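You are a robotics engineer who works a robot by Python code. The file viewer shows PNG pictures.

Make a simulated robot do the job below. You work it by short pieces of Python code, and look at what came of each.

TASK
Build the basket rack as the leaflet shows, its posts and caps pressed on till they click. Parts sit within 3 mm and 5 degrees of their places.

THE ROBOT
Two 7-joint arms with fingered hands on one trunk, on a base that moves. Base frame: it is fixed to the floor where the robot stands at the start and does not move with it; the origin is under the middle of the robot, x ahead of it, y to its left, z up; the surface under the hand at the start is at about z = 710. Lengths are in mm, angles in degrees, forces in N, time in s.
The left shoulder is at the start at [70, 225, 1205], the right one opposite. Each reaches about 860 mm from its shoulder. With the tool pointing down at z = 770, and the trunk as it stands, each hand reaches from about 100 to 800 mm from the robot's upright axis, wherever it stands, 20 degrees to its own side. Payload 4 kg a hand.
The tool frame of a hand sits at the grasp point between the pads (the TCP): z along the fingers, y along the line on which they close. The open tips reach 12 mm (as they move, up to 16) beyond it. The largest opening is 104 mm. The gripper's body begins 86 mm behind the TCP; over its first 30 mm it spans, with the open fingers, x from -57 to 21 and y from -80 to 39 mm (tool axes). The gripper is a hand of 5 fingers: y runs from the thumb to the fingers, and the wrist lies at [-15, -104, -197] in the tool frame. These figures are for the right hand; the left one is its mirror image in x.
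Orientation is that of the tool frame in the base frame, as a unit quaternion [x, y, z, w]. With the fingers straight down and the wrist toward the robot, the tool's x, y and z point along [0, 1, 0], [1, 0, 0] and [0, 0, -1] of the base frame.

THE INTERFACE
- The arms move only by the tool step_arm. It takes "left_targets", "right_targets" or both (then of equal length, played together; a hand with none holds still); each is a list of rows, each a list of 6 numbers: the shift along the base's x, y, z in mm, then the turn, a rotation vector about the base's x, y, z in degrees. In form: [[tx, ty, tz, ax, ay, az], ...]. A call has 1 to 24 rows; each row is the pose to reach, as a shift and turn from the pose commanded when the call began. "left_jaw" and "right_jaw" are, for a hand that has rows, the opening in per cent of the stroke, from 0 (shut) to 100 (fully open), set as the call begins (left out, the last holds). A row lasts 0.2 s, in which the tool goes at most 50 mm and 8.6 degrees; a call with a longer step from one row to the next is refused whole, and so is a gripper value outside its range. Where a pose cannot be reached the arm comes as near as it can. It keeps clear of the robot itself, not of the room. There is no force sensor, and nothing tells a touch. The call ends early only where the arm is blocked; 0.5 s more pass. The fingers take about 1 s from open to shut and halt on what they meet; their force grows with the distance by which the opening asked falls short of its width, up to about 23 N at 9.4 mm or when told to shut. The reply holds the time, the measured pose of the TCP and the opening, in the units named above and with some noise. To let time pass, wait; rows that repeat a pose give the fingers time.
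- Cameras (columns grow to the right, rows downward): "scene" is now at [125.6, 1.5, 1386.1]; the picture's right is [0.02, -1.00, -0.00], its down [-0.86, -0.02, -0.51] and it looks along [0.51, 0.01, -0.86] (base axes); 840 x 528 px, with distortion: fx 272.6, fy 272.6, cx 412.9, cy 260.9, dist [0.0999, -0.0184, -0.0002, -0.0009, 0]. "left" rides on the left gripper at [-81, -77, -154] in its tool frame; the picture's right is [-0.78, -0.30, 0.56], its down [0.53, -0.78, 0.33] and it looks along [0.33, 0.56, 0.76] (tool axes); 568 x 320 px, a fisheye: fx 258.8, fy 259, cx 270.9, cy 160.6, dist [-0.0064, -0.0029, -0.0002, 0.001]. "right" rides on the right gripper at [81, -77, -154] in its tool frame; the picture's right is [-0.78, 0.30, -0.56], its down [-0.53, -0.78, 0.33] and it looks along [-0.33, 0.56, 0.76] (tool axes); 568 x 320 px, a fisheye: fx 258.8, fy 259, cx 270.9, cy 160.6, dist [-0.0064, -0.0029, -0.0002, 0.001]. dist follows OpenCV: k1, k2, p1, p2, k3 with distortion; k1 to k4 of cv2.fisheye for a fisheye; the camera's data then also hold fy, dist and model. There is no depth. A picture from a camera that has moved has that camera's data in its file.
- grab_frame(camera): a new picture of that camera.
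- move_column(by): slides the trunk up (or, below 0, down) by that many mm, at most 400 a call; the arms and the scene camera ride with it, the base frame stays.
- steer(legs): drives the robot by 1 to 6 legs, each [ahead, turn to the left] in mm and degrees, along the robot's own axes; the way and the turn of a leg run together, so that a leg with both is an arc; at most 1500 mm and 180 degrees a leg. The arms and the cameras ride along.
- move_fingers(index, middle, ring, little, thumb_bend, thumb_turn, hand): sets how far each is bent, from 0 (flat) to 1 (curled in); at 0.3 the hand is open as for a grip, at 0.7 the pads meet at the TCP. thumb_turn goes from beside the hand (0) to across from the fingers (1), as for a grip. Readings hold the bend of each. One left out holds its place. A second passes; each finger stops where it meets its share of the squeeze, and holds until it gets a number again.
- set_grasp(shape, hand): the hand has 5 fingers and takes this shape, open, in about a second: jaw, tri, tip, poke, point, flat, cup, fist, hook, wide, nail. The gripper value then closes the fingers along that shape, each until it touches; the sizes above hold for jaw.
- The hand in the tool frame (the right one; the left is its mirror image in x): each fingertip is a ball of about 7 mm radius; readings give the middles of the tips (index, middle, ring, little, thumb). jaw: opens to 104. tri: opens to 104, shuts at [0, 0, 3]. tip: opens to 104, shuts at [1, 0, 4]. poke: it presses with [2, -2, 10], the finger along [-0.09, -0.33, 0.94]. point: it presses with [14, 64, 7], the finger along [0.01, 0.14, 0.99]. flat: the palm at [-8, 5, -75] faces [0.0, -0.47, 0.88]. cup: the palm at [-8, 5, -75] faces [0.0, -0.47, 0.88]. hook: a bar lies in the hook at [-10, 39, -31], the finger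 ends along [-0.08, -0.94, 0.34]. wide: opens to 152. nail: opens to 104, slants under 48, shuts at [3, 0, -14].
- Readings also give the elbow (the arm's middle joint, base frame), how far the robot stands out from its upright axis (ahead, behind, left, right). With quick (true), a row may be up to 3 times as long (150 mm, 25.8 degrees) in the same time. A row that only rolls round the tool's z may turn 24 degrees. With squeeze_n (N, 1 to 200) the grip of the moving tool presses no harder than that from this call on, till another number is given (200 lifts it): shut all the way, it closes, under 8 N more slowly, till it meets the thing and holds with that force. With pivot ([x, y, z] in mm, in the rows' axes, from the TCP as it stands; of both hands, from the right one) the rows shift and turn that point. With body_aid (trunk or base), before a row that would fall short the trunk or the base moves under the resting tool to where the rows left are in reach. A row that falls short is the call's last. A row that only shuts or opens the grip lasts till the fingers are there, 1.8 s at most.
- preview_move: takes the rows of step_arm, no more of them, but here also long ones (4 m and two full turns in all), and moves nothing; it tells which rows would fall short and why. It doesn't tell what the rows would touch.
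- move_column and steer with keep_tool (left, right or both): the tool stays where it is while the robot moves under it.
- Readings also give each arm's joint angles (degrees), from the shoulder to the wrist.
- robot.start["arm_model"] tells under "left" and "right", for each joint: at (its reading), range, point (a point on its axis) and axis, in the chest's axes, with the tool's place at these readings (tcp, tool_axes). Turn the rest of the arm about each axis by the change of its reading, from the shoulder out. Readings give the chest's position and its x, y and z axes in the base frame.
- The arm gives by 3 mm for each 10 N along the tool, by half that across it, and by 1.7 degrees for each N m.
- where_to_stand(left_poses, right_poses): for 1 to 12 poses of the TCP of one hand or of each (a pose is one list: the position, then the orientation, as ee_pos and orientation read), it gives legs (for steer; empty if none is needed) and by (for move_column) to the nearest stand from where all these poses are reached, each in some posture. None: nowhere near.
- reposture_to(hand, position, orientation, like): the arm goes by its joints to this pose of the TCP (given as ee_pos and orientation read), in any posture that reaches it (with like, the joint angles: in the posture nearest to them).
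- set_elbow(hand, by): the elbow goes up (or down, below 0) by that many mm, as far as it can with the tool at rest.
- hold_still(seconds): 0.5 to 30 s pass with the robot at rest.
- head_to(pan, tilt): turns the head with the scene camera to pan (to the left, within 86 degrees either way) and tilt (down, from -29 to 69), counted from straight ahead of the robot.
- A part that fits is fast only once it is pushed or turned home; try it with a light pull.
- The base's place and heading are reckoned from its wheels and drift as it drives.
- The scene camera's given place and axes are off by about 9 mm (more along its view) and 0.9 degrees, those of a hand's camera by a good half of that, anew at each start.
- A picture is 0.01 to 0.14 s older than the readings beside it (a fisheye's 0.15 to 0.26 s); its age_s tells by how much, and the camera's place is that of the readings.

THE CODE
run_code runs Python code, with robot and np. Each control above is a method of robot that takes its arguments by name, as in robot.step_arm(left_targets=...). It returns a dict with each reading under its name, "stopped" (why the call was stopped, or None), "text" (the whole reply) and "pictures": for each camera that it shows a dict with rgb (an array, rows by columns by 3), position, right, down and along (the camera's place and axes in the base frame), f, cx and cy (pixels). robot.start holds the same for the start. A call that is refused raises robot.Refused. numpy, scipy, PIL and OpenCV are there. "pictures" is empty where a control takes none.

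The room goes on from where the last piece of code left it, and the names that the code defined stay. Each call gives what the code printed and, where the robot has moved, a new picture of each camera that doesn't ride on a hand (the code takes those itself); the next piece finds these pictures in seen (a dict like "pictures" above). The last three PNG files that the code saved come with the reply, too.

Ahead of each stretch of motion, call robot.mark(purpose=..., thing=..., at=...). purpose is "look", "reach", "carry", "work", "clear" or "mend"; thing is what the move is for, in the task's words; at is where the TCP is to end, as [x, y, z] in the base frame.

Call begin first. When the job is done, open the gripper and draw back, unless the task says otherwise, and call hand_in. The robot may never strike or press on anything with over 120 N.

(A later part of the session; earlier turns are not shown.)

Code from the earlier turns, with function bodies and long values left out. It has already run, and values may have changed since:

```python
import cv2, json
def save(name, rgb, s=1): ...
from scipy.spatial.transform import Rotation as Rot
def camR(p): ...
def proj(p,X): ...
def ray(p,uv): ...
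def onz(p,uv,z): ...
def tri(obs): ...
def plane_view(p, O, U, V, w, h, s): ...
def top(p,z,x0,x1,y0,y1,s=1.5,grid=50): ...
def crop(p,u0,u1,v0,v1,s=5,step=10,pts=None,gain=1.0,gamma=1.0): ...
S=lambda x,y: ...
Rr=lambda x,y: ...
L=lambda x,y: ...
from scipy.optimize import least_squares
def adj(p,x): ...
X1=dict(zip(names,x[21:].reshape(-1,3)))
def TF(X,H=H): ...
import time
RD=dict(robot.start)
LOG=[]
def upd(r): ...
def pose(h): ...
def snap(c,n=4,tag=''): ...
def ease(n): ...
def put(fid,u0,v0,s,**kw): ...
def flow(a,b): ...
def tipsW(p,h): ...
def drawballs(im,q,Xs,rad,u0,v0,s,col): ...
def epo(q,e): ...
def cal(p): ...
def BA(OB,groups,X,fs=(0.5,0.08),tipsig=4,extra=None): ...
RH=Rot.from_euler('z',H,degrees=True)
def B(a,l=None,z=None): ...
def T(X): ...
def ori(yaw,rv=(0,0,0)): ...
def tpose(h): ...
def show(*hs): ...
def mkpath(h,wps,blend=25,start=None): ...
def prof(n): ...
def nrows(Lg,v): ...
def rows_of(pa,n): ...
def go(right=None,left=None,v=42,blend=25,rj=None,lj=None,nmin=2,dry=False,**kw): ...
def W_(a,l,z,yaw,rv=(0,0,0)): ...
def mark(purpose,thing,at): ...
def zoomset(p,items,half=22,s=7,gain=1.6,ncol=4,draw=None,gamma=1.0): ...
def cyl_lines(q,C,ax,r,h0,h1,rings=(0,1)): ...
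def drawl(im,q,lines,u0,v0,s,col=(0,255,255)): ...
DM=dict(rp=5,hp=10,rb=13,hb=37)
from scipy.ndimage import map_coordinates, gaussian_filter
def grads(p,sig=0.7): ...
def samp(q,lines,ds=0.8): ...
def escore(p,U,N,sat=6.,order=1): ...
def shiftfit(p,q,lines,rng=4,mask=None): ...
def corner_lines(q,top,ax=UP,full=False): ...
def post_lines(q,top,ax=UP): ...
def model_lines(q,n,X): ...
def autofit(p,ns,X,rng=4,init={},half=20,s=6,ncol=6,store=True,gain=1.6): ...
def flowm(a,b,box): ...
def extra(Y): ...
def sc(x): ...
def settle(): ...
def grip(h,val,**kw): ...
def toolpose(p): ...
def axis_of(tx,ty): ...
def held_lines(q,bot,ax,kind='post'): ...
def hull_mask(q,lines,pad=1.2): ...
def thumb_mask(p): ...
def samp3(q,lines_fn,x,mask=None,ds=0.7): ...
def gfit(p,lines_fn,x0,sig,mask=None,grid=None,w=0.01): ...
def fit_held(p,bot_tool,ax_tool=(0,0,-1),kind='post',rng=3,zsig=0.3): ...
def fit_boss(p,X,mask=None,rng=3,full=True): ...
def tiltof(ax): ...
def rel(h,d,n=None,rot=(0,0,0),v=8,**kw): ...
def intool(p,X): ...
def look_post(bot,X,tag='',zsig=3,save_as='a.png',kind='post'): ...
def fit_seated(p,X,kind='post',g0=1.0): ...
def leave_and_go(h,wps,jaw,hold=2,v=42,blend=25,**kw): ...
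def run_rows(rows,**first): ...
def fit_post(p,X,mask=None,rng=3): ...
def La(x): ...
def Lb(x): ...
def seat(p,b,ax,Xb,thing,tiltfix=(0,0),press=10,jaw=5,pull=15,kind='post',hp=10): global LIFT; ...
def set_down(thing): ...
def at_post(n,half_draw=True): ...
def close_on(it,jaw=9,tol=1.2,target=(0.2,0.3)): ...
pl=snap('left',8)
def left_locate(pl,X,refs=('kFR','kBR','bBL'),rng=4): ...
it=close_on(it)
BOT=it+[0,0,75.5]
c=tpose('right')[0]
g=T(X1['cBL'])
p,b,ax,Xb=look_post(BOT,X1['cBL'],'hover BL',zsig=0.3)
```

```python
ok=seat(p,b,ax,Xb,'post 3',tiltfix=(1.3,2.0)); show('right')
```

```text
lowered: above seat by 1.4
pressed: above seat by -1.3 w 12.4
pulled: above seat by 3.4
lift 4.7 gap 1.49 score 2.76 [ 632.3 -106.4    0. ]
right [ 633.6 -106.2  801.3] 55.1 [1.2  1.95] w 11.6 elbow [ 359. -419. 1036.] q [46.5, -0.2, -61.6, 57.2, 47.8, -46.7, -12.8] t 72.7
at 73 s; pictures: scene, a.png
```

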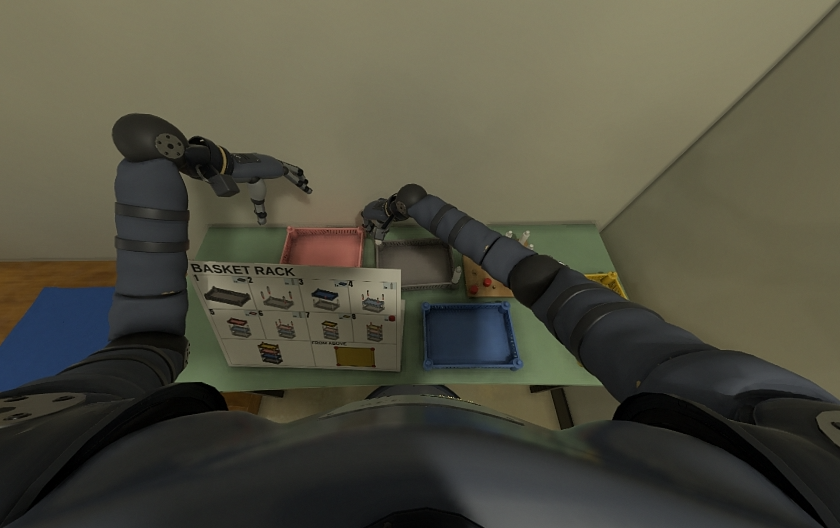

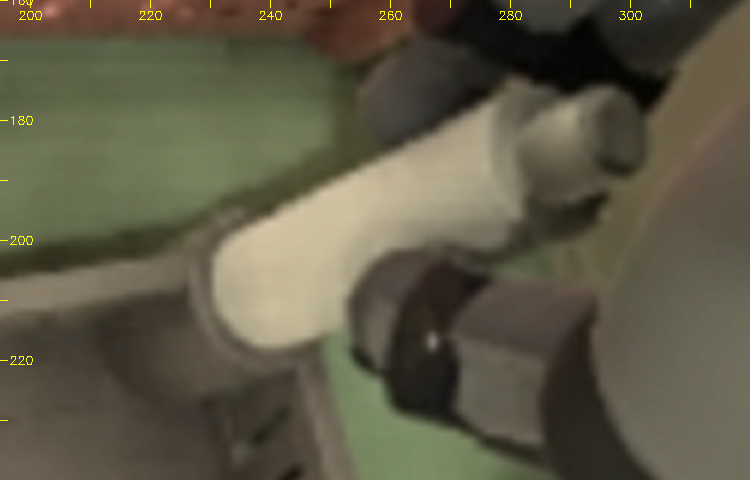

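```python
set_down('post 3'); c=tpose('right')[0]; g=T(X1['p01'])
mark('reach','post 4',[g[0],g[1],768])
leave_and_go('right',[W_(c[0],c[1],855,55),W_(g[0]+20,g[1]+70,856,45),W_(g[0]-.3,g[1]-.3,835,45),W_(g[0]-.3,g[1]-.3,768,45)],32,v=40,blend=[12,40,18])
p,it=at_post('p01'); pl=snap('left',8); q=cal(p)
im=crop(p,60,400,0,320,3,gain=1.3)
for n in('p11','p21','p02','p12'): drawl(im,q,post_lines(q,X1[n]),60,0,3)
save('a.png',im)
```

```text
right [ 535.8 -447.6  767.2] 45.24 [-0.22 -0.13] w 34.3 elbow [ 211. -672. 1052.] q [25.0, 48.4, -50.2, 91.1, 64.8, -41.2, -22.0] t 78.7
p01 [ 537.6 -446.7  795.6] pred [ 539.2 -446.7  795.6] in tool [  0.48   0.74 -30.25] score 1.18
at 79 s; pictures: scene, b.png, a.png
```

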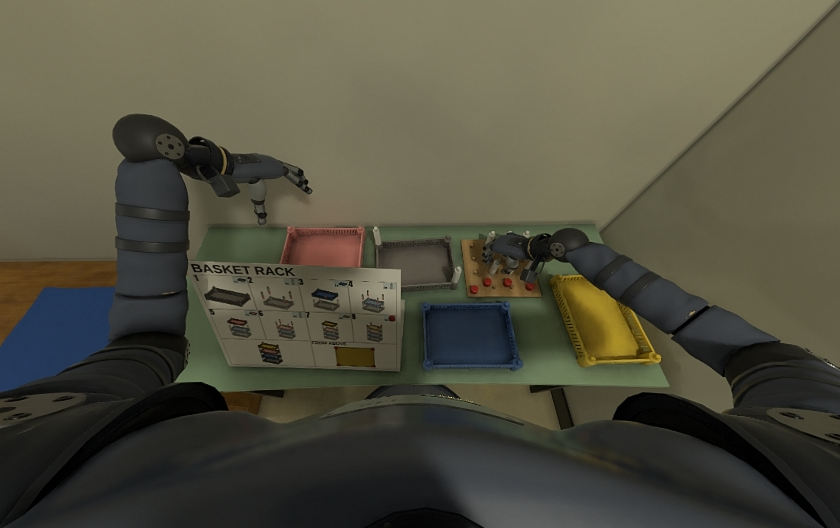

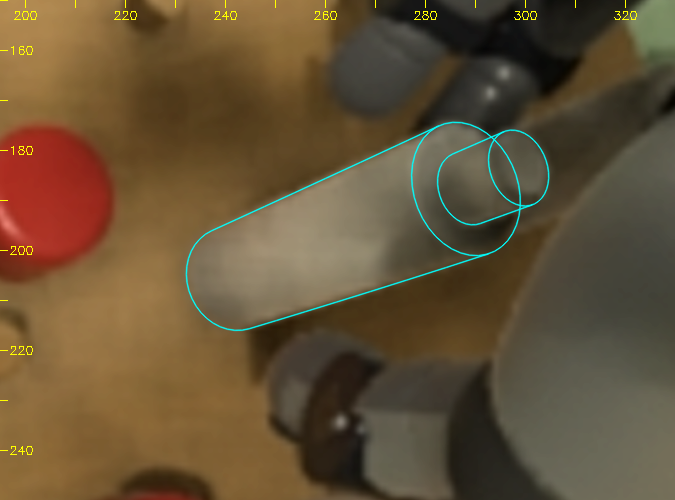

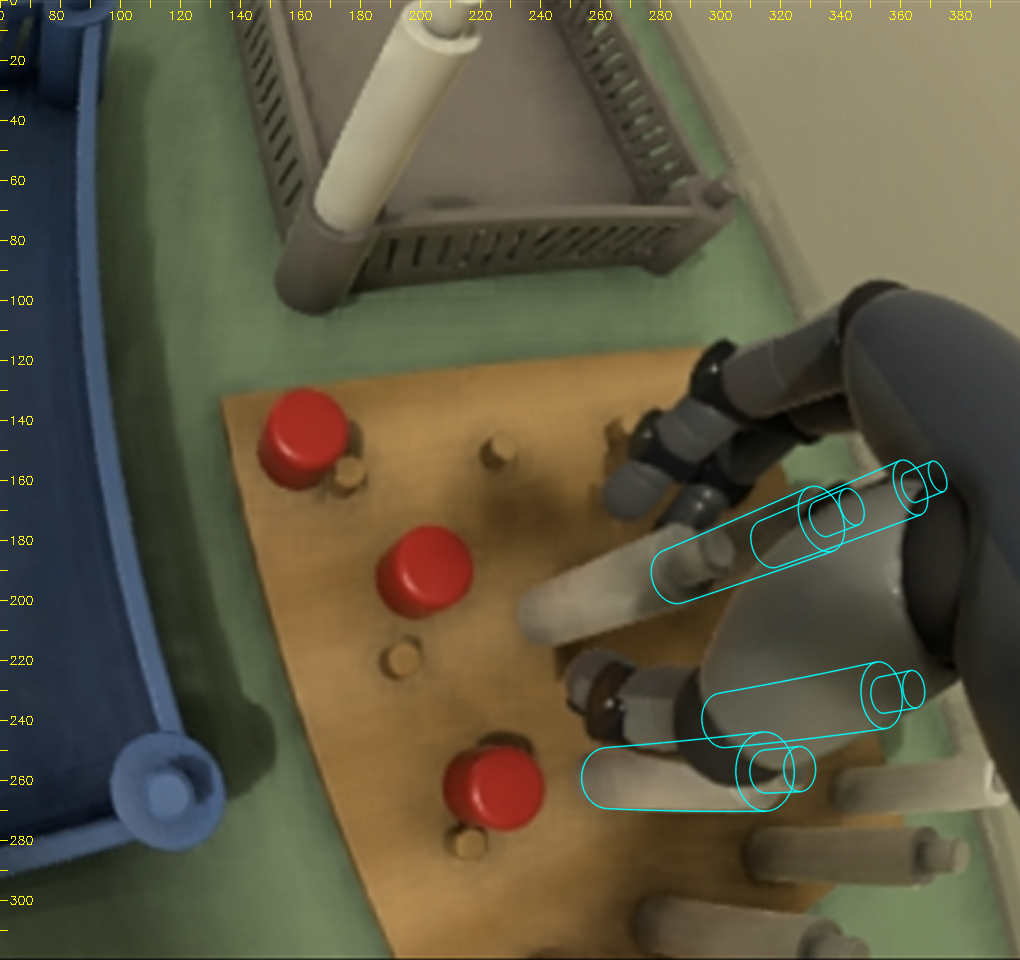

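```python
Xr,s_=fit_boss(p,X1['hBR']+B(3,1,0)); print('right cam BR',T(Xr).round(1),s_)
X1['cBR']=left_locate(pl,Xr)
it=close_on(it); BOT=it+[0,0,75.5]
c=tpose('right')[0]; g=T(X1['cBR'])
mark('carry','post 4',[g[0],g[1],814])
go(right=[W_(c[0],c[1],836,45),W_(575,-395,845,34),W_(g[0]-6,g[1]-6,834,22),W_(g[0],g[1],814,22)],blend=[18,30,14],v=36); settle(); show('right')
p,b,ax,Xb=look_post(BOT,X1['cBR'],'hover BR',zsig=0.3)
```

```text
right cam BR [ 643.7 -321.3  760.7] 0.7972334341048718
left cam: [ 645.7 -318.6  760.7] 1.11
right [ 536.  -447.6  767.3] 45.24 [-0.22 -0.13] w 14.1 elbow [ 211. -672. 1052.] q [25.0, 48.4, -50.2, 91.1, 64.8, -41.1, -22.0] t 80.0
right [ 651.  -319.5  815.5] 21.81 [-0.08 -0.24] w 13.0 elbow [ 301. -549. 1014.] q [37.1, 22.6, -49.8, 81.1, 29.9, -56.8, 18.7] t 83.0
hover BR foot [ 650.43 -320.14  769.4 ] in tool [-0.3   0.55 45.29] tilt [-0.9  0.2] boss [ 645.28 -321.02  760.75] foot-seat [ 5.15  0.88 18.65] scores 1.47 0.77
at 83 s; pictures: scene, a.png
```

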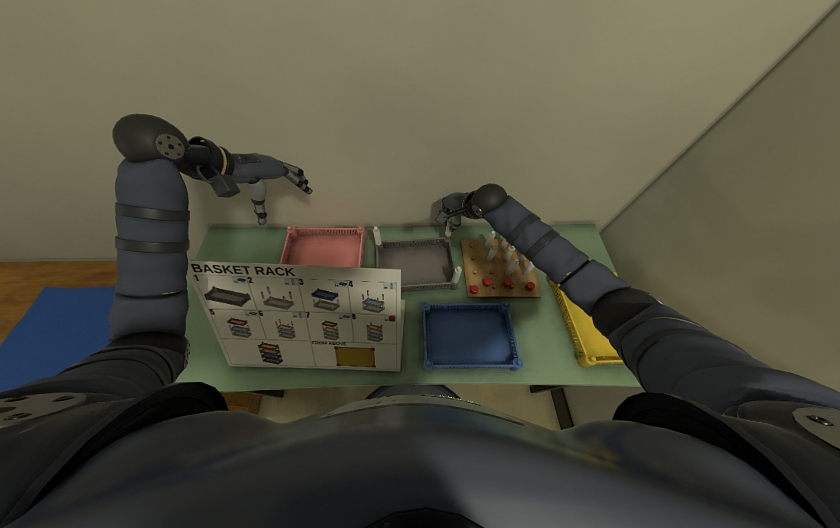

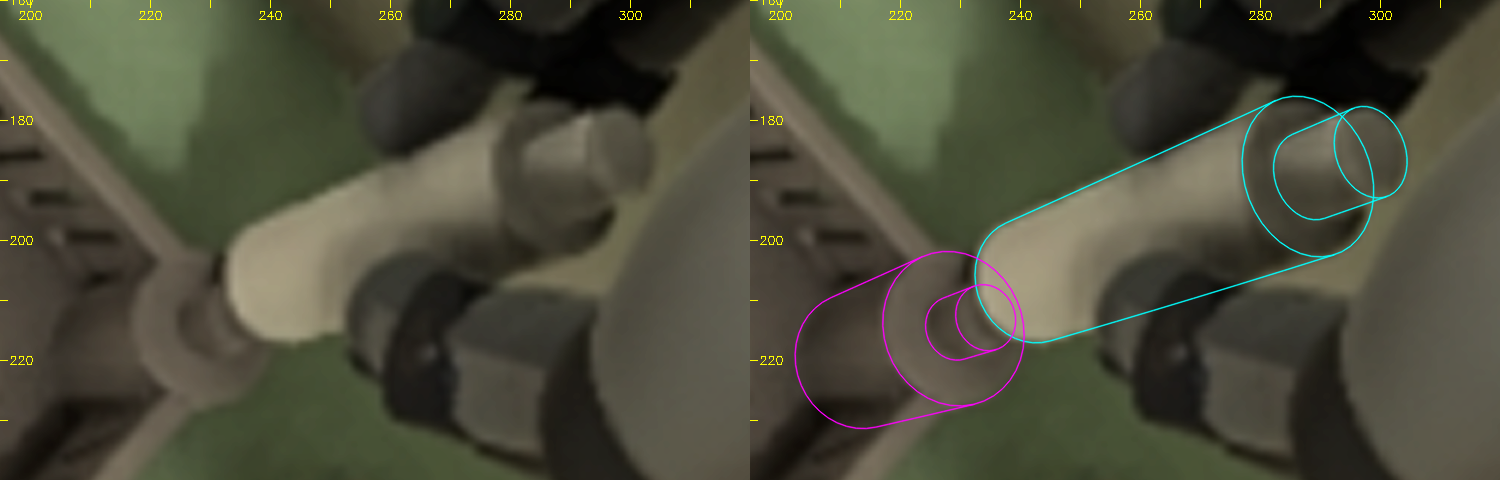

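```python
def align(p,b,ax,Xb,thing,kind='post',tol=1.8,hp=10):
    for k in range(3):
        e=T(Xb-b)
        if np.linalg.norm(e[:2])<tol: break
        bt=intool(p,b); at=toolpose(p)[1].inv().apply(ax)
        dz=min(0,e[2]+4); mark('carry',thing,T(toolpose(p)[0])+[e[0],e[1],dz])
        rel('right',[e[0],e[1],dz],n=2); settle()
        p,b,ax,Xb=look_post(bt,Xb,'aligned',zsig=0.3,save_as='b.png',kind=kind)
    return p,b,ax,Xb
p,b,ax,Xb=align(p,b,ax,Xb,'post 4')
if np.linalg.norm((Xb-b)[:2])<1.8: ok=seat(p,b,ax,Xb,'post 4')
show('right')
```

```text
aligned foot [ 642.62 -320.63  764.99] in tool [ 0.14 -0.52 45.34] tilt [0.3 0.6] boss [ 645.88 -320.52  760.75] foot-seat [-3.26 -0.11 14.24] scores 1.50 0.67
aligned foot [ 645.6  -320.35  764.73] in tool [ 1.12 -1.3  45.35] tilt [ 2.  -0.2] boss [ 646.45 -320.68  760.75] foot-seat [-0.85  0.33 13.98] scores 1.48 0.68
lowered: above seat by 4.0
pressed: above seat by 2.7 w 11.6
pulled: above seat by 5.2
lift 2.5 gap 1.18 score 2.53 [ 646.2 -321.8    0. ]
right [ 645.5 -320.9  799.3] 21.85 [ 0.08 -0.24] w 10.5 elbow [ 299. -552. 1011.] q [36.3, 23.0, -50.9, 80.2, 29.5, -54.6, 19.2] t 90.2
at 90 s; pictures: scene, b.png, a.png
```

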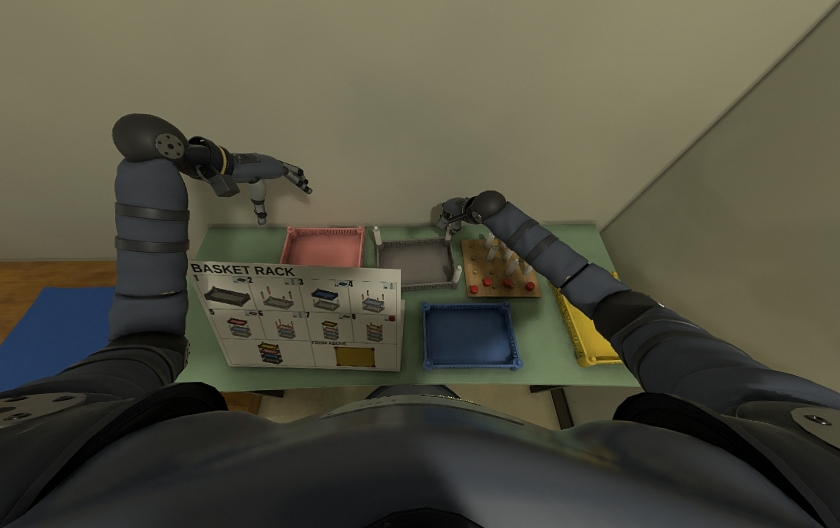

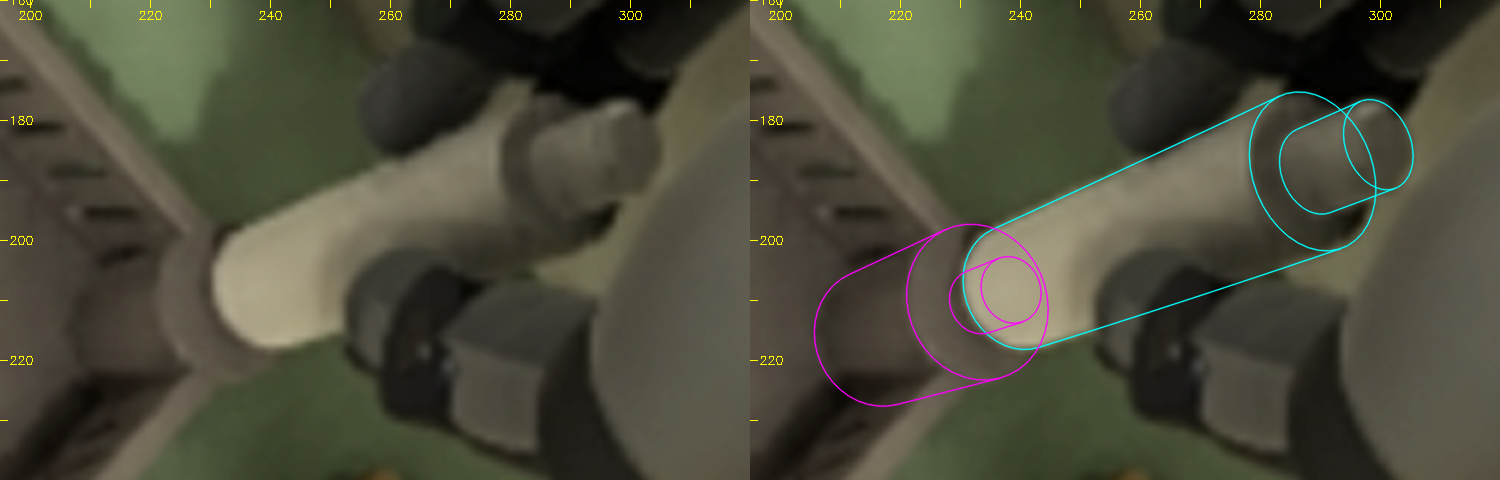

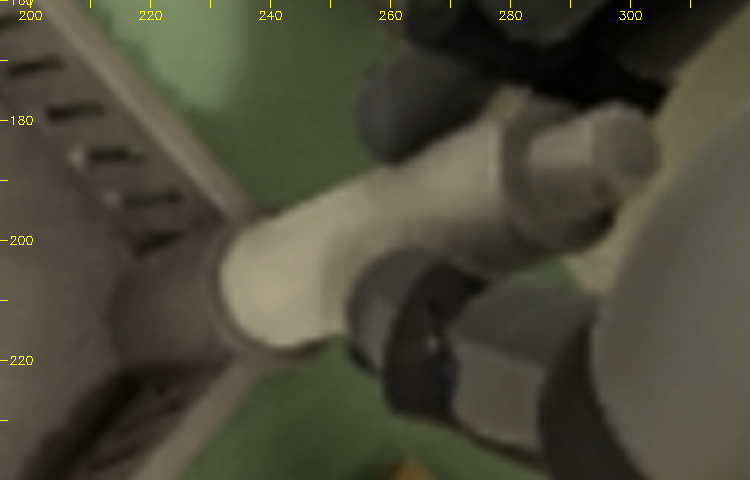

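```python
CMD={h:[pose(h)[0].copy(),pose(h)[1]] for h in('left','right')}; RES=[]
_step=robot.step_arm
def stp(**kw):
    r=upd(_step(**kw))
    for h in('left','right'):
        if kw.get(h+'_targets') is not None:
            row=np.array(kw[h+'_targets'][-1],float); dR=Rot.from_rotvec(np.radians(row[3:])); d=row[:3].copy()
            if kw.get('pivot') is not None:
                pv=np.array(kw['pivot'],float)
                if kw.get('right_targets') is not None and h=='left': pv=pv+C0-CMD['left'][0]
                d+=pv-dR.apply(pv)
            CMD[h]=[CMD[h][0]+d,dR*CMD[h][1]]
            RES.append((h,RD['time_s'],T(pose(h)[0]-CMD[h][0]).round(1),T(np.degrees((pose(h)[1]*CMD[h][1].inv()).as_rotvec())).round(2),T(row[:3]).round(0)))
    return r
class Rob:
    def __getattr__(s,k): return getattr(_robot,k)
    def step_arm(s,**kw):
        global C0; C0=CMD['right'][0].copy(); r=stp(**kw); LOG.pop(); return r
_robot=robot; robot=Rob()
rel('right',[0,0,4],n=1); settle(); z3=tpose('right')[0][2]; LIFT+=z3-799.3
pp=snap('right',8,'pull'); x,s_=fit_seated(pp,Xb+[0,0,LIFT-1.5]); print('lift %.1f gap %.2f score %.2f'%(LIFT,x[2],s_),T(np.r_[x[:2],0]).round(1))
save('a.png',crop(pp,195,320,160,240,6,gain=1.5)); print(RES)
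```

```text
lift 6.4 gap 0.95 score 2.47 [ 647.8 -322.4    0. ]
[('right', 90.9, array([ 0.6, -1.4,  1.1]), array([0., 0., 0.]), array([0., 0., 4.]))]
at 91 s; pictures: scene, a.png
```

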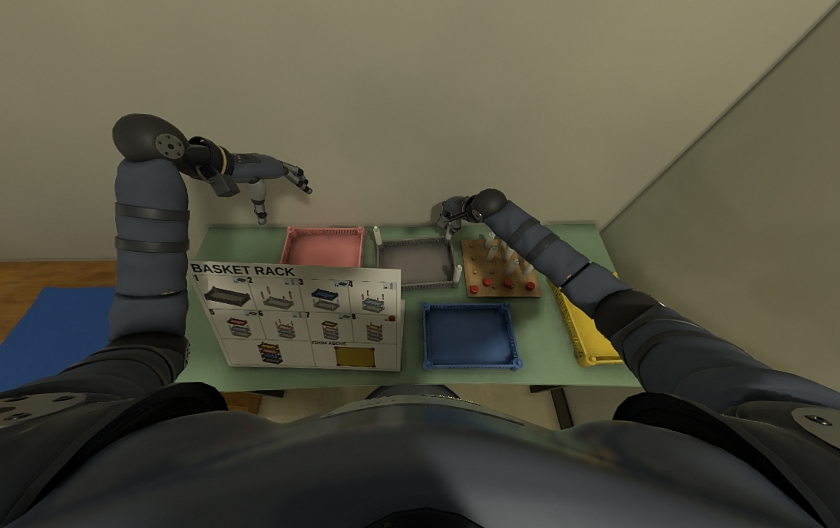

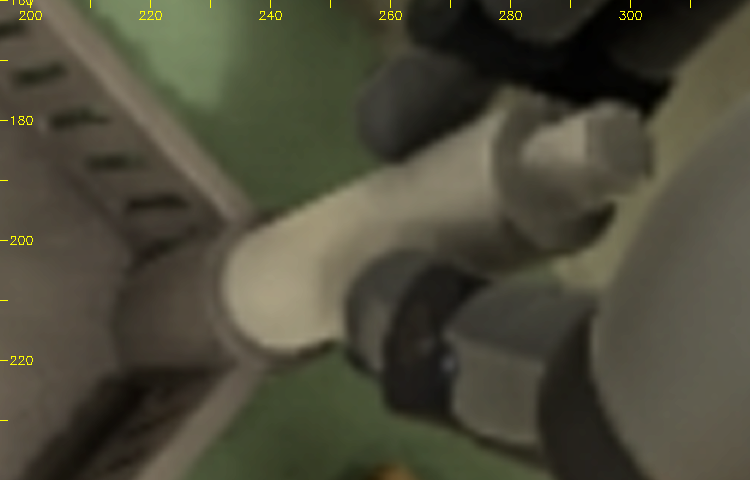

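```python
set_down('post 4'); c=tpose('right')[0]
mark('reach','blue basket',[351,-457,731])
leave_and_go('right',[W_(c[0],c[1],858,22),W_(500,-410,875,55),W_(351,-457,800,90)],32,v=42,blend=[12,60])
upd(robot.set_grasp(shape='jaw',hand='right')); show('right'); print(RD['right_fingertips'])
p=snap('right',8,'over blue'); pl=snap('left',8)
save('a.png',crop(p,0,568,0,320,2.5,gain=1.4,step=20)); save('b.png',crop(pl,300,520,0,190,4,gain=1.4))
for r_ in RES: print(r_)
```

```text
right [ 351.7 -456.9  798.2] 89.4 [ 0.07 -0.25] w 97.9 elbow [ 144. -731. 1126.] q [13.4, 68.6, -52.0, 113.1, 90.9, -47.7, -69.7] t 97.7
[[6.2, 57.0, 2.5], [-10.7, 58.0, 3.5], [-27.7, 50.6, 2.4], [-44.1, 46.6, -15.0], [0.1, -59.2, 2.8]]
('right', 90.9, array([ 0.6, -1.4,  1.1]), array([0., 0., 0.]), array([0., 0., 4.]))
at 98 s; pictures: scene, a.png, b.png
```

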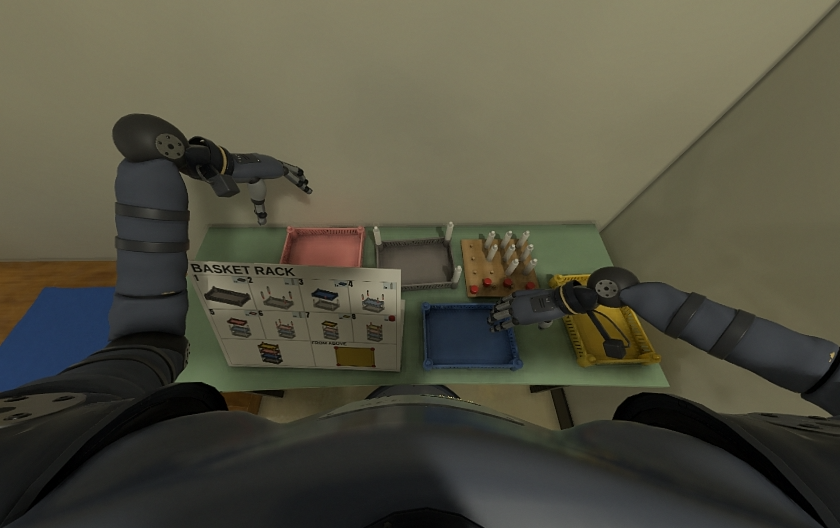

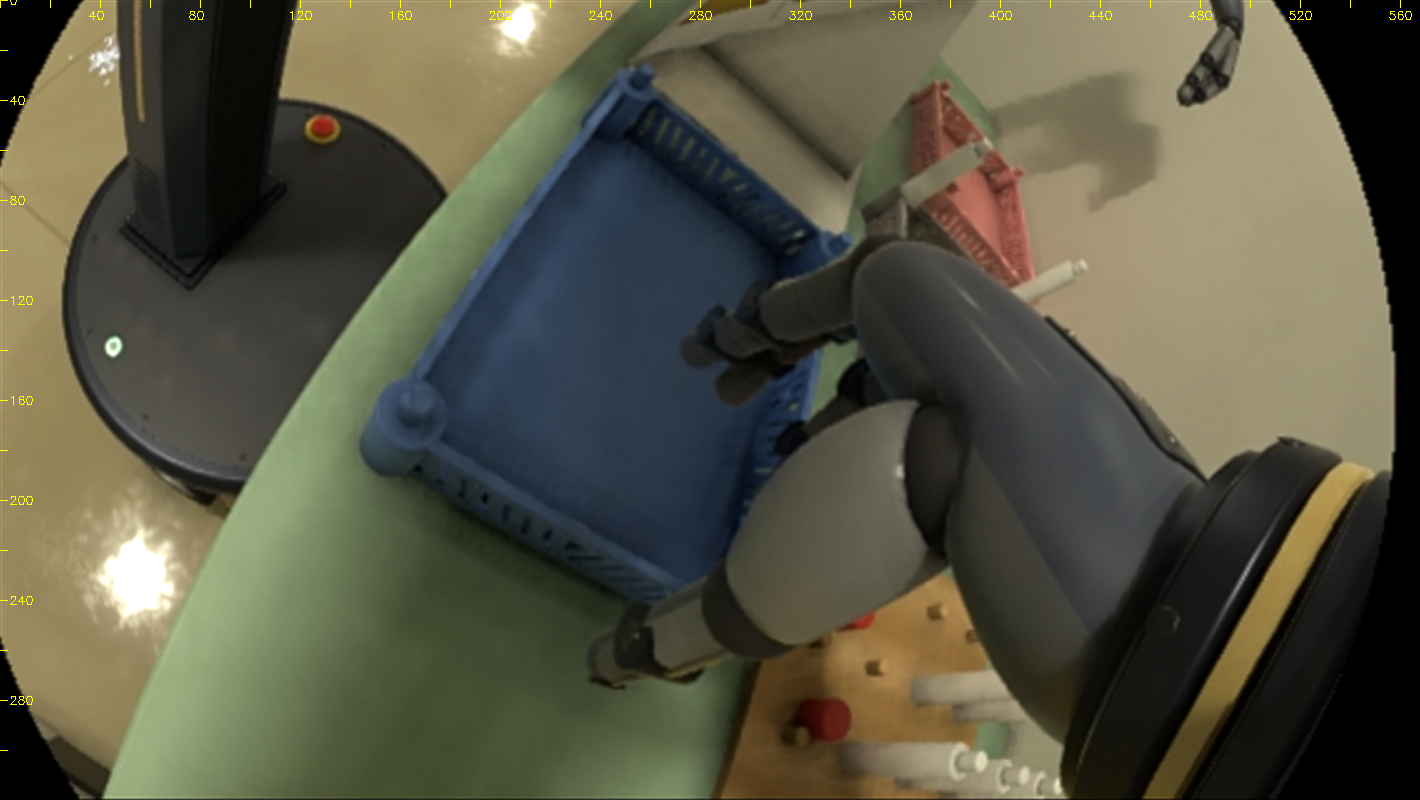

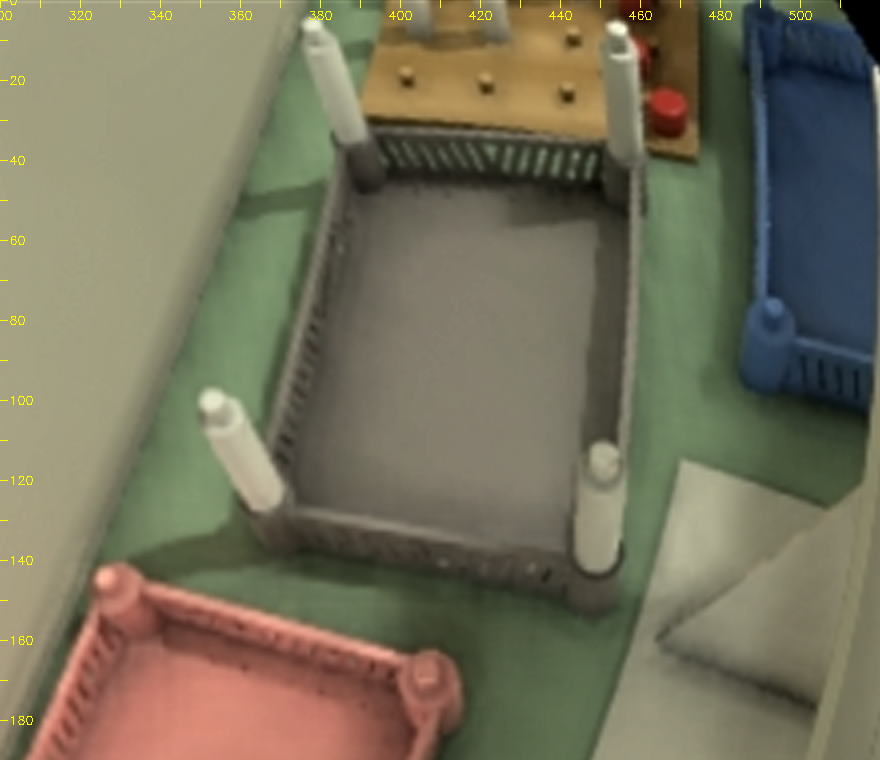

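```python
def setup():
    global robot; robot=Rob()
setup(); CMD={h:[pose(h)[0].copy(),pose(h)[1]] for h in('left','right')}; RES.clear()
q=cal(p)
a=autofit(p,['bFR','bFL'],X1,4,store=False)
XF,_=fit_boss(p,X1['bFR']); print(T(XF).round(1),T(X1['bFR']).round(1))
save('a.png',np.hstack([crop(p,135,285,135,255,5.5,gain=1.5),crop(p,225,345,15,135,5.5,gain=1.5)]))
sh=XF-X1['bFR']
im=plane_view(q,B(440,-400,747)+sh,B(0,-1,0),B(-1,0,0),100,190,5).copy(); im=np.clip(im*1.6,0,255).astype(np.uint8)
for l in range(-400,-500,-10): c=int((-400-l)*5); cv2.line(im,(c,0),(c,12),(255,255,0),1); cv2.putText(im,str(-l),(c-12,24),0,0.35,(255,255,0),1)
cv2.line(im,(int(57.4*5),int(16.3*5)),(int(56.5*5),int(162.5*5)),(0,255,255),1); cv2.line(im,(0,int(162.1*5)),(int(56.5*5),int(162.5*5)),(0,255,255),1)
save('b.png',im)
```

```text
50 {'bFR': [0.9, -0.4], 'bFL': [0.9, -0.1]}
[ 278.8 -456.4  760.7] [ 278.3 -457.   760.7]
at 98 s; pictures: a.png, b.png
```

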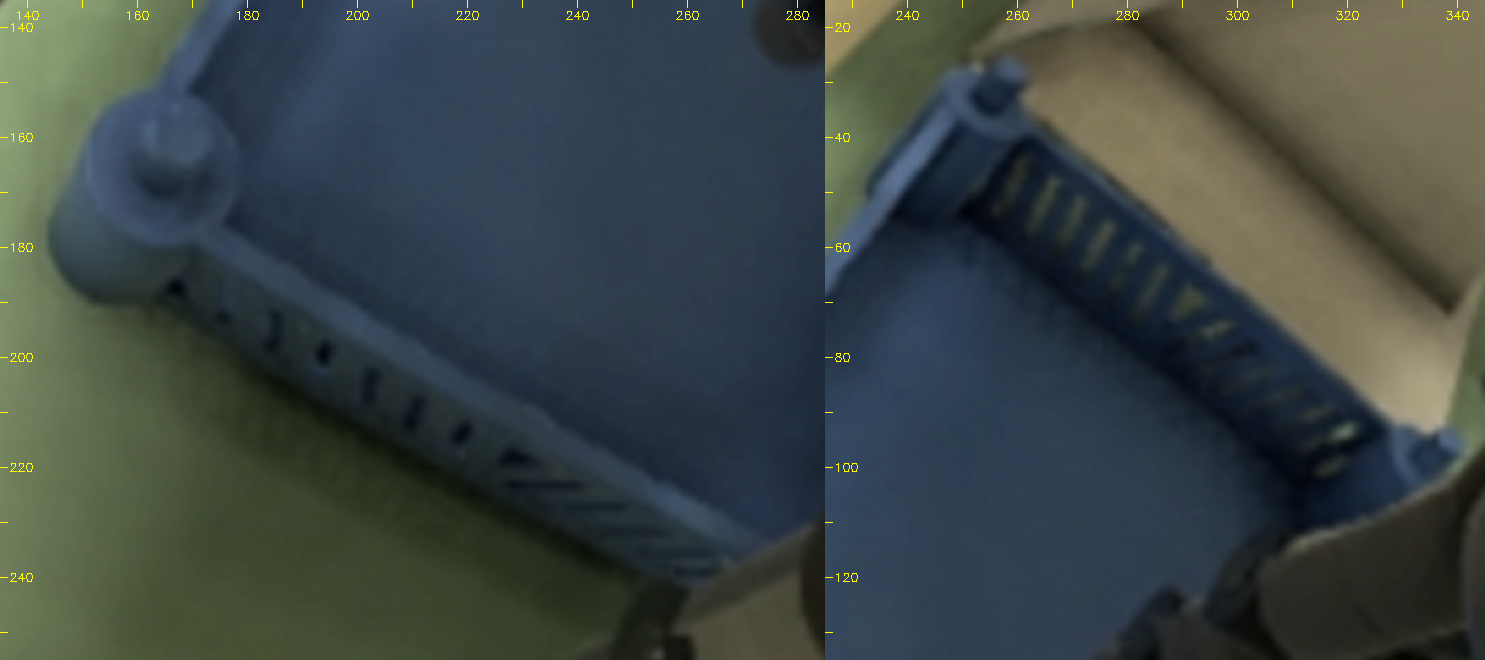

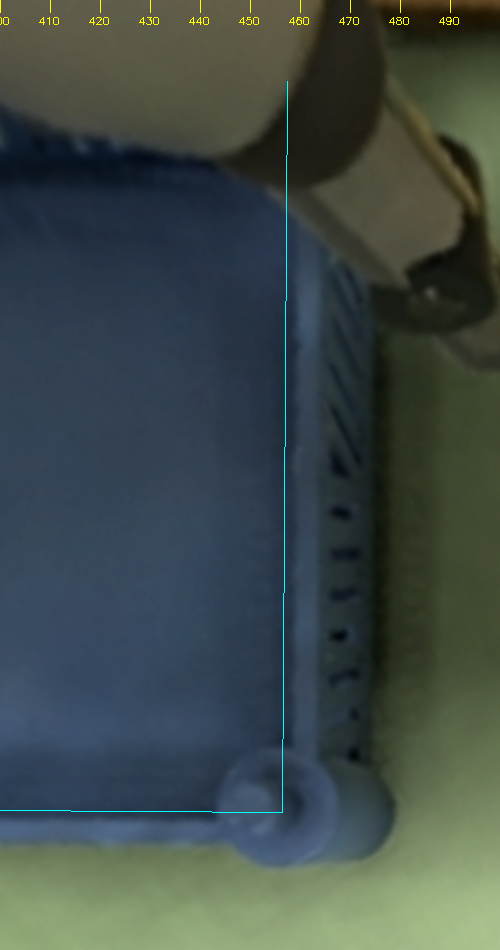

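```python
setup()
mark('reach','blue basket',[351.5,-462.6,731])
go(right=[W_(351.5,-462.6,775,89.65),W_(351.5,-462.6,731,89.65)],v=25,rj=35,blend=10); show('right'); print(RD['right_fingertips'])
grip('right',0); settle(); show('right'); print(RD['right_fingertips'],RD['right_bend'])
p=snap('right',8,'blue gripped'); save('a.png',crop(p,100,460,0,320,3.5,gain=1.6,step=20))
```

```text
right [ 351.6 -462.7  731. ] 89.99 [-0.25 -0.07] w 38.4 elbow [ 146. -714. 1091.] q [12.5, 62.0, -55.5, 101.1, 92.6, -45.3, -80.0] t 99.0
[[6.8, 26.2, 3.8], [-10.8, 26.0, 4.6], [-27.2, 26.5, 1.1], [-42.9, 28.1, -12.8], [0.3, -26.7, 3.5]]
right [ 351.6 -462.7  730.8] 89.99 [-0.36 -0.05] w 0.1 elbow [ 146. -714. 1091.] q [12.6, 61.9, -55.6, 101.0, 92.7, -45.5, -80.1] t 101.8
[[4.6, 4.7, 4.4], [-11.8, 4.2, 2.5], [-27.4, 2.4, 0.8], [-43.7, 1.5, -12.3], [0.9, -8.5, 2.1]] [0.7, 0.71, 0.71, 0.72, 0.69, 1.0]
at 102 s; pictures: scene, a.png
```

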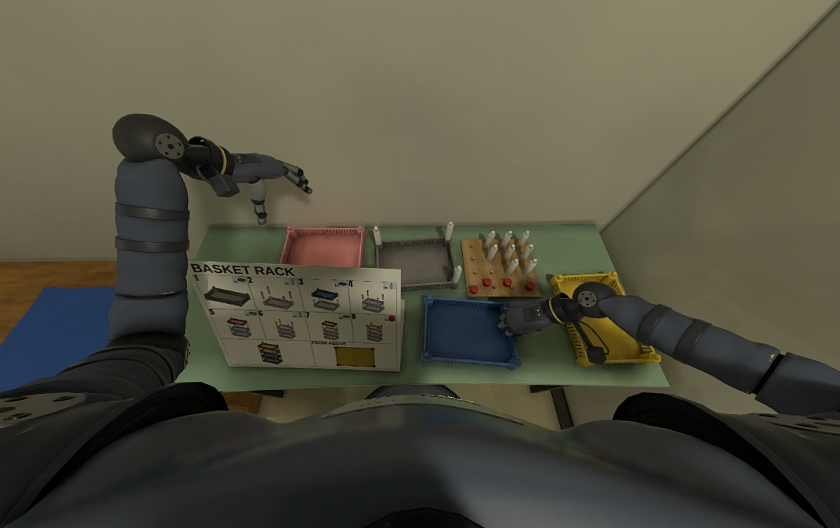

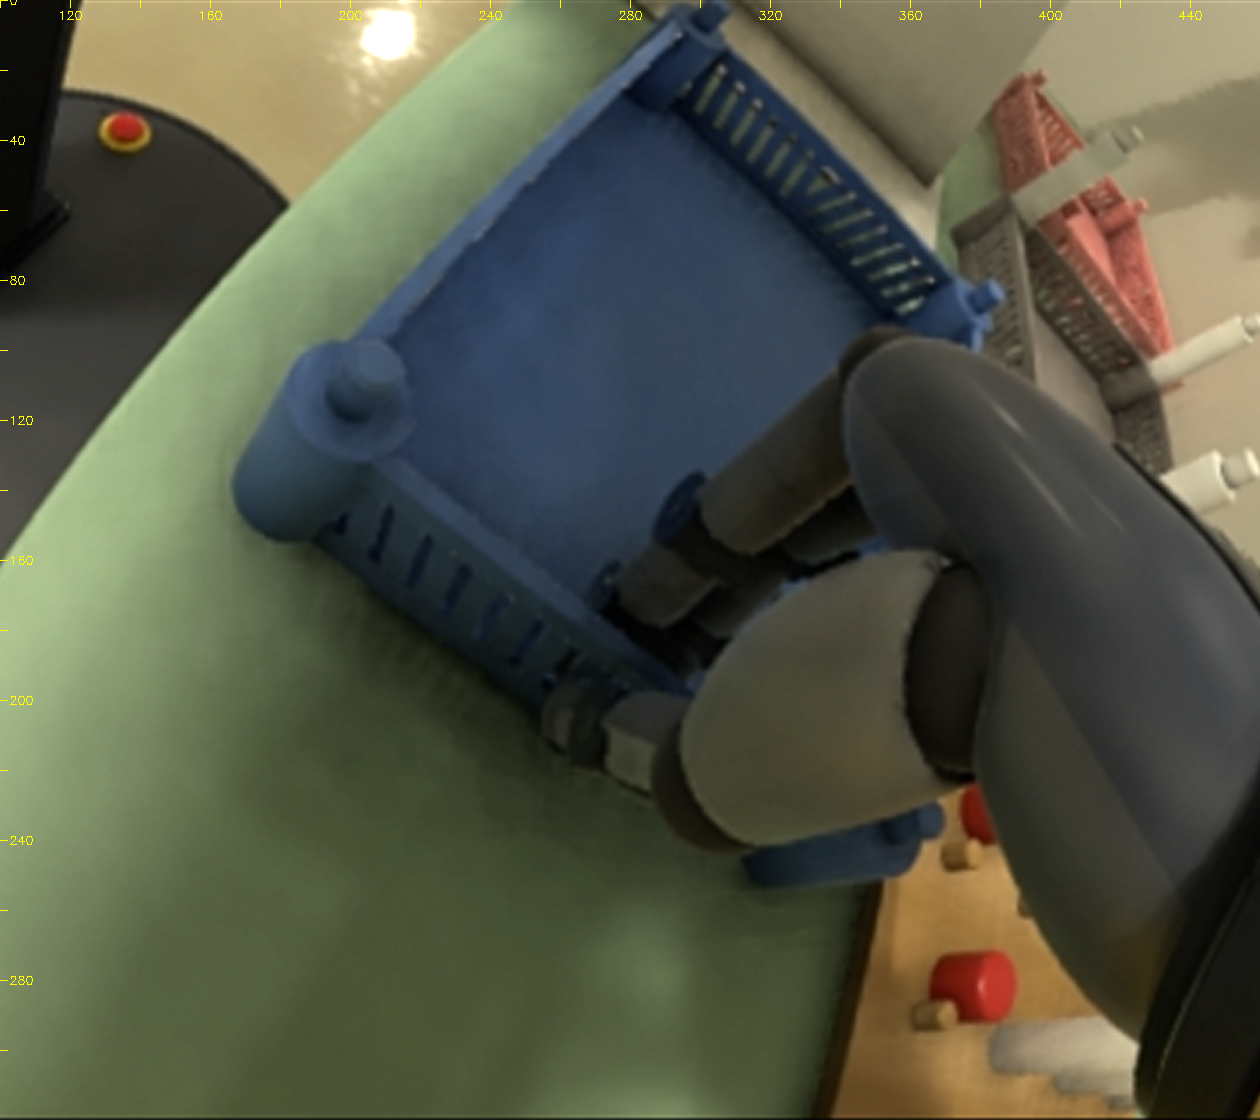

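```python
CN={'FL':(-73,108),'FR':(-73,-108),'BL':(73,108),'BR':(73,-108)}
HB,HP=39.0,10.5
def bpose(x): return B(x[:3]),RH*Rot.from_rotvec(np.radians([x[3],x[4],0]))*Rot.from_euler('z',x[5],degrees=True)
def bvec(O,R):
    M=RH.inv()*R; z=M.apply([0,0,1]); v=np.cross([0,0,1],z); s=np.linalg.norm(v); v=v/max(s,1e-9)*np.arcsin(min(s,1))
    return np.r_[T(O),np.degrees(v[:2]),(Rot.from_rotvec(v).inv()*M).as_euler('zyx',degrees=True)[0]]
def bcorner(x,c,z=HB+HP): O,R=bpose(x); return O+R.apply([*CN[c],z])
def basket_lines(q,x,cs=CN,rims=True):
    O,R=bpose(x); ax=R.apply([0,0,1]); Ls=[]; cl=R.inv().apply(q['position']-O)
    for c in cs:
        top=O+R.apply([*CN[c],HB+HP]); Ls+=cyl_lines(q,top,ax,DM['rp'],-HP,0)
        outer=(cl[0]-CN[c][0])*np.sign(CN[c][0])>0 or (cl[1]-CN[c][1])*np.sign(CN[c][1])>0
        Ls+=cyl_lines(q,top,ax,DM['rb'],-HP-(HB-0.5 if outer else 8),-HP,rings=(0,1) if outer else (1,))
    if rims:
        t=np.linspace(-1,1,12)[:,None]
        for k,(h,hl) in enumerate(((73,108),(108,73))):
            e=np.eye(3)[k]; f=np.eye(3)[1-k]
            for sg in(1,-1):
                for off in(3.6,8.0): Ls.append(O+R.apply(sg*(h+off)*e+t*(hl-14)*f+[0,0,HB]))
                if sg*cl[k]>h+12: Ls.append(O+R.apply(sg*(h+8)*e+t*(hl-14)*f+[0,0,0.3]))
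    return Ls
HANDPOLY=np.array([(252,200),(262,192),(268,160),(286,138),(335,98),(352,90),(380,100),(430,128),(484,188),(568,170),(568,320),(420,320),(385,260),(376,226),(345,238),(315,246),(290,238),(262,224),(252,212)],np.int32)
def poly_mask(poly,mirror=False):
    m=np.zeros((320,568),np.uint8); P_=poly.copy()
    if mirror: P_[:,0]=544-P_[:,0]; P_[:,1]+=8
    cv2.fillPoly(m,[P_],1); m=cv2.dilate(m,np.ones((5,5),np.uint8)); yy,xx=np.mgrid[:320,:568]; m[np.hypot(xx-271,yy-160.6)>281]=1
    return lambda U:m[np.clip(np.round(U[:,1]).astype(int),0,319),np.clip(np.round(U[:,0]).astype(int),0,567)]==0
def pnp(p,picks,x0):
    q=cal(p); f=lambda x:np.r_[np.concatenate([proj(q,bcorner(x,c))-uv for c,uv in picks.items()]),(x-x0)*0.01]
    s_=least_squares(f,x0); return s_.x
def fit_basket(views,x0,iters=3,rng=2.5):
    """views: list of (p,mask,corners); iterative edge search + least squares"""
    x=np.array(x0,float)
    for it_ in range(iters):
        data=[]
        for p,mask,cs in views:
            q=cal(p); UN=samp3(q,lambda y,q=q,cs=cs:basket_lines(q,y,cs),x,mask,ds=1.2); U,N=UN(x)
            r_=rng if it_==0 else 1.5; g=np.arange(-r_,r_+.01,0.25); gx,gy=grads(p); Pp=U[:,None]+g[None,:,None]*N[:,None]; gn=0;gt=0
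            for c in range(3):
                a=map_coordinates(gx[c],[Pp[...,1],Pp[...,0]],order=3,mode='nearest'); b_=map_coordinates(gy[c],[Pp[...,1],Pp[...,0]],order=3,mode='nearest')
                gn=gn+(a*N[:,:1]+b_*N[:,1:])**2; gt=gt+(a*N[:,1:]-b_*N[:,:1])**2
            G=np.sqrt(gn/3)*gn/(gn+2*gt+1e-6); k=G.argmax(1); gm=G.max(1); ok=(k>0)&(k<len(g)-1)&(gm>1.2)
            data.append((UN,U+g[k][:,None]*N,N,np.sqrt(np.minimum(gm,5)/5)*ok))
        try:
            s_=least_squares(lambda y:np.concatenate([((UN(y)[0]-Ut)*N).sum(1)*w for UN,Ut,N,w in data]),x,loss='cauchy',f_scale=0.5,diff_step=None,x_scale=[1,1,1,.3,.3,.3],max_nfev=12); x=s_.x
        except ValueError as e: print('fit',e); break
    return x,np.sqrt(np.mean(s_.fun[s_.fun!=0]**2))
def bshow(x): print('centre',x[:3].round(1),'tilt',x[3:5].round(2),'yaw %.2f'%x[5],{c:T(bcorner(x,c,0)).round(1).tolist() for c in CN})
hmR=poly_mask(HANDPOLY)
cc=lambda x,y:(100+x/3.5,y/3.5)
x0=pnp(p,dict(FR=cc(374,366),FL=cc(716,9),BL=cc(994,291),BR=cc(932,820)),np.array([352,-349,711.2,0,0,-3.]));bshow(x0)
t=time.time(); xb,rms=fit_basket([(p,hmR,CN)],x0); bshow(xb); print(rms,time.time()-t)
q=cal(p); im=crop(p,150,410,0,270,4,gain=1.6,step=20); drawl(im,q,basket_lines(q,xb),150,0,4); save('a.png',im)
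```

```text
centre [ 362.4 -353.1  712.1] tilt [-0.43  0.01] yaw -5.22 {'FL': [299.5, -238.9, 711.3], 'FR': [279.8, -454.0, 712.9], 'BL': [444.9, -252.2, 711.4], 'BR': [425.2, -467.3, 713.0]}
centre [ 363.  -352.4  711.3] tilt [-0.16  0.33] yaw -5.36 {'FL': [300.4, -238.1, 711.3], 'FR': [280.2, -453.1, 712.0], 'BL': [445.7, -251.7, 710.5], 'BR': [425.6, -466.8, 711.2]}
0.6338581475305846 3.3540332317352295
at 102 s; pictures: a.png
```

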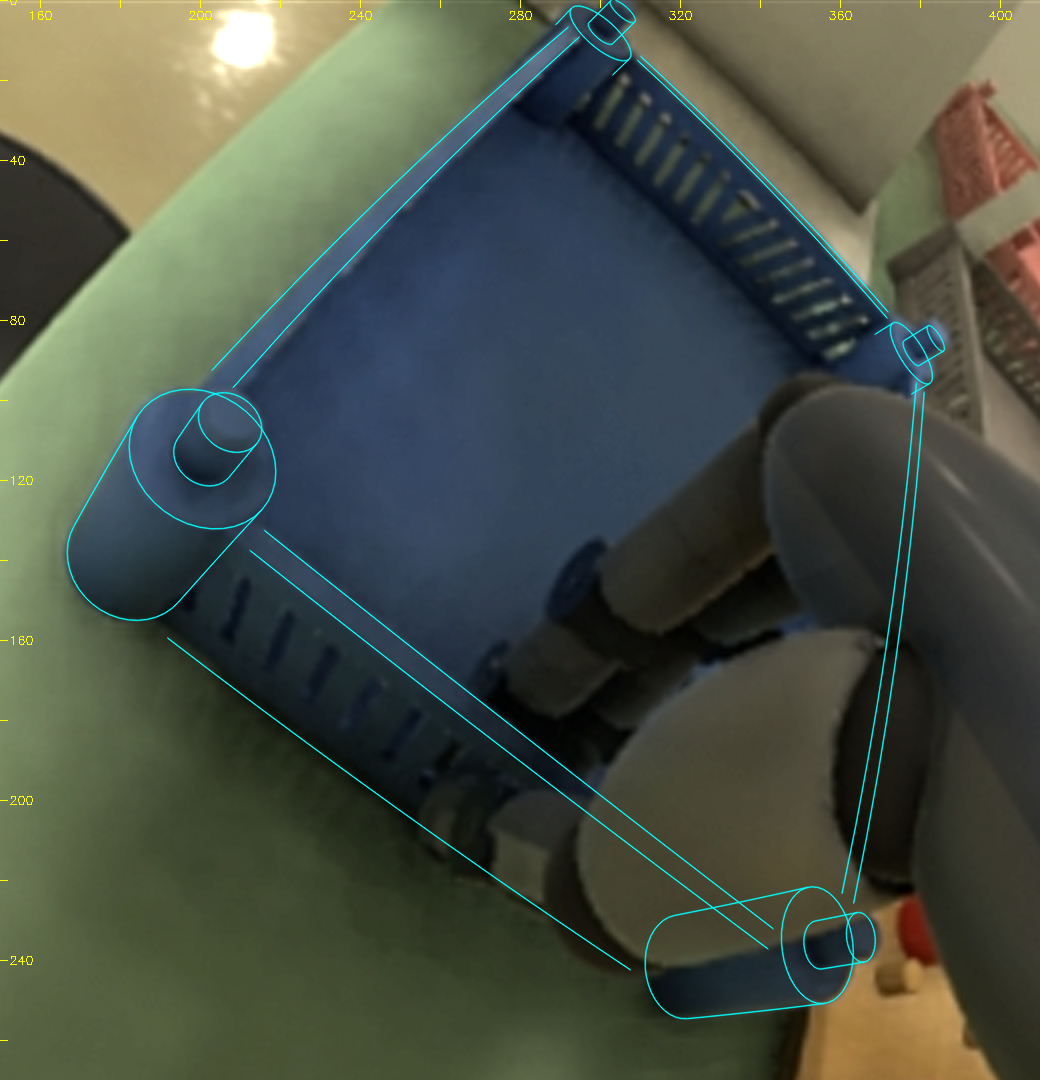

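```python
setup()
def tool_avg(p):
    t,R=toolpose(p); h=p['cam']; return t,R
def b_intool(p,x): t,R=toolpose(p); O,Rb=bpose(x); return R.inv().apply(O-t),R.inv()*Rb
def b_world(t,R,bt): return bvec(t+R.apply(bt[0]),R*bt[1])
BT=b_intool(p,xb); c=tpose('right')[0]
mark('carry','blue basket',[c[0],c[1],800])
go(right=[W_(c[0],c[1],800,90)],v=18); settle(); show('right'); print(RD['right_fingertips'])
p=snap('right',8,'blue lifted'); x0=b_world(*toolpose(p),BT); bshow(x0)
q=cal(p); im=crop(p,130,410,0,270,4,gain=1.6,step=20); drawl(im,q,basket_lines(q,x0),130,0,4); save('a.png',im)
```

```text
right [ 351.  -462.6  799. ] 89.98 [ 0.22 -0.04] w 0.1 elbow [ 146. -736. 1136.] q [14.0, 69.8, -52.7, 112.7, 93.3, -47.3, -72.3] t 103.9
[[6.1, 5.9, 3.7], [-9.9, 4.6, 3.4], [-28.2, 2.5, 0.5], [-42.7, 3.5, -13.4], [0.6, -6.8, 1.6]]
centre [ 362.2 -351.5  778.9] tilt [-0.14 -0.2 ] yaw -5.47 {'FL': [299.8, -237.0, 778.4], 'FR': [279.2, -452.1, 778.8], 'BL': [445.2, -251.0, 778.9], 'BR': [424.6, -466.0, 779.4]}
at 104 s; pictures: scene, a.png
```

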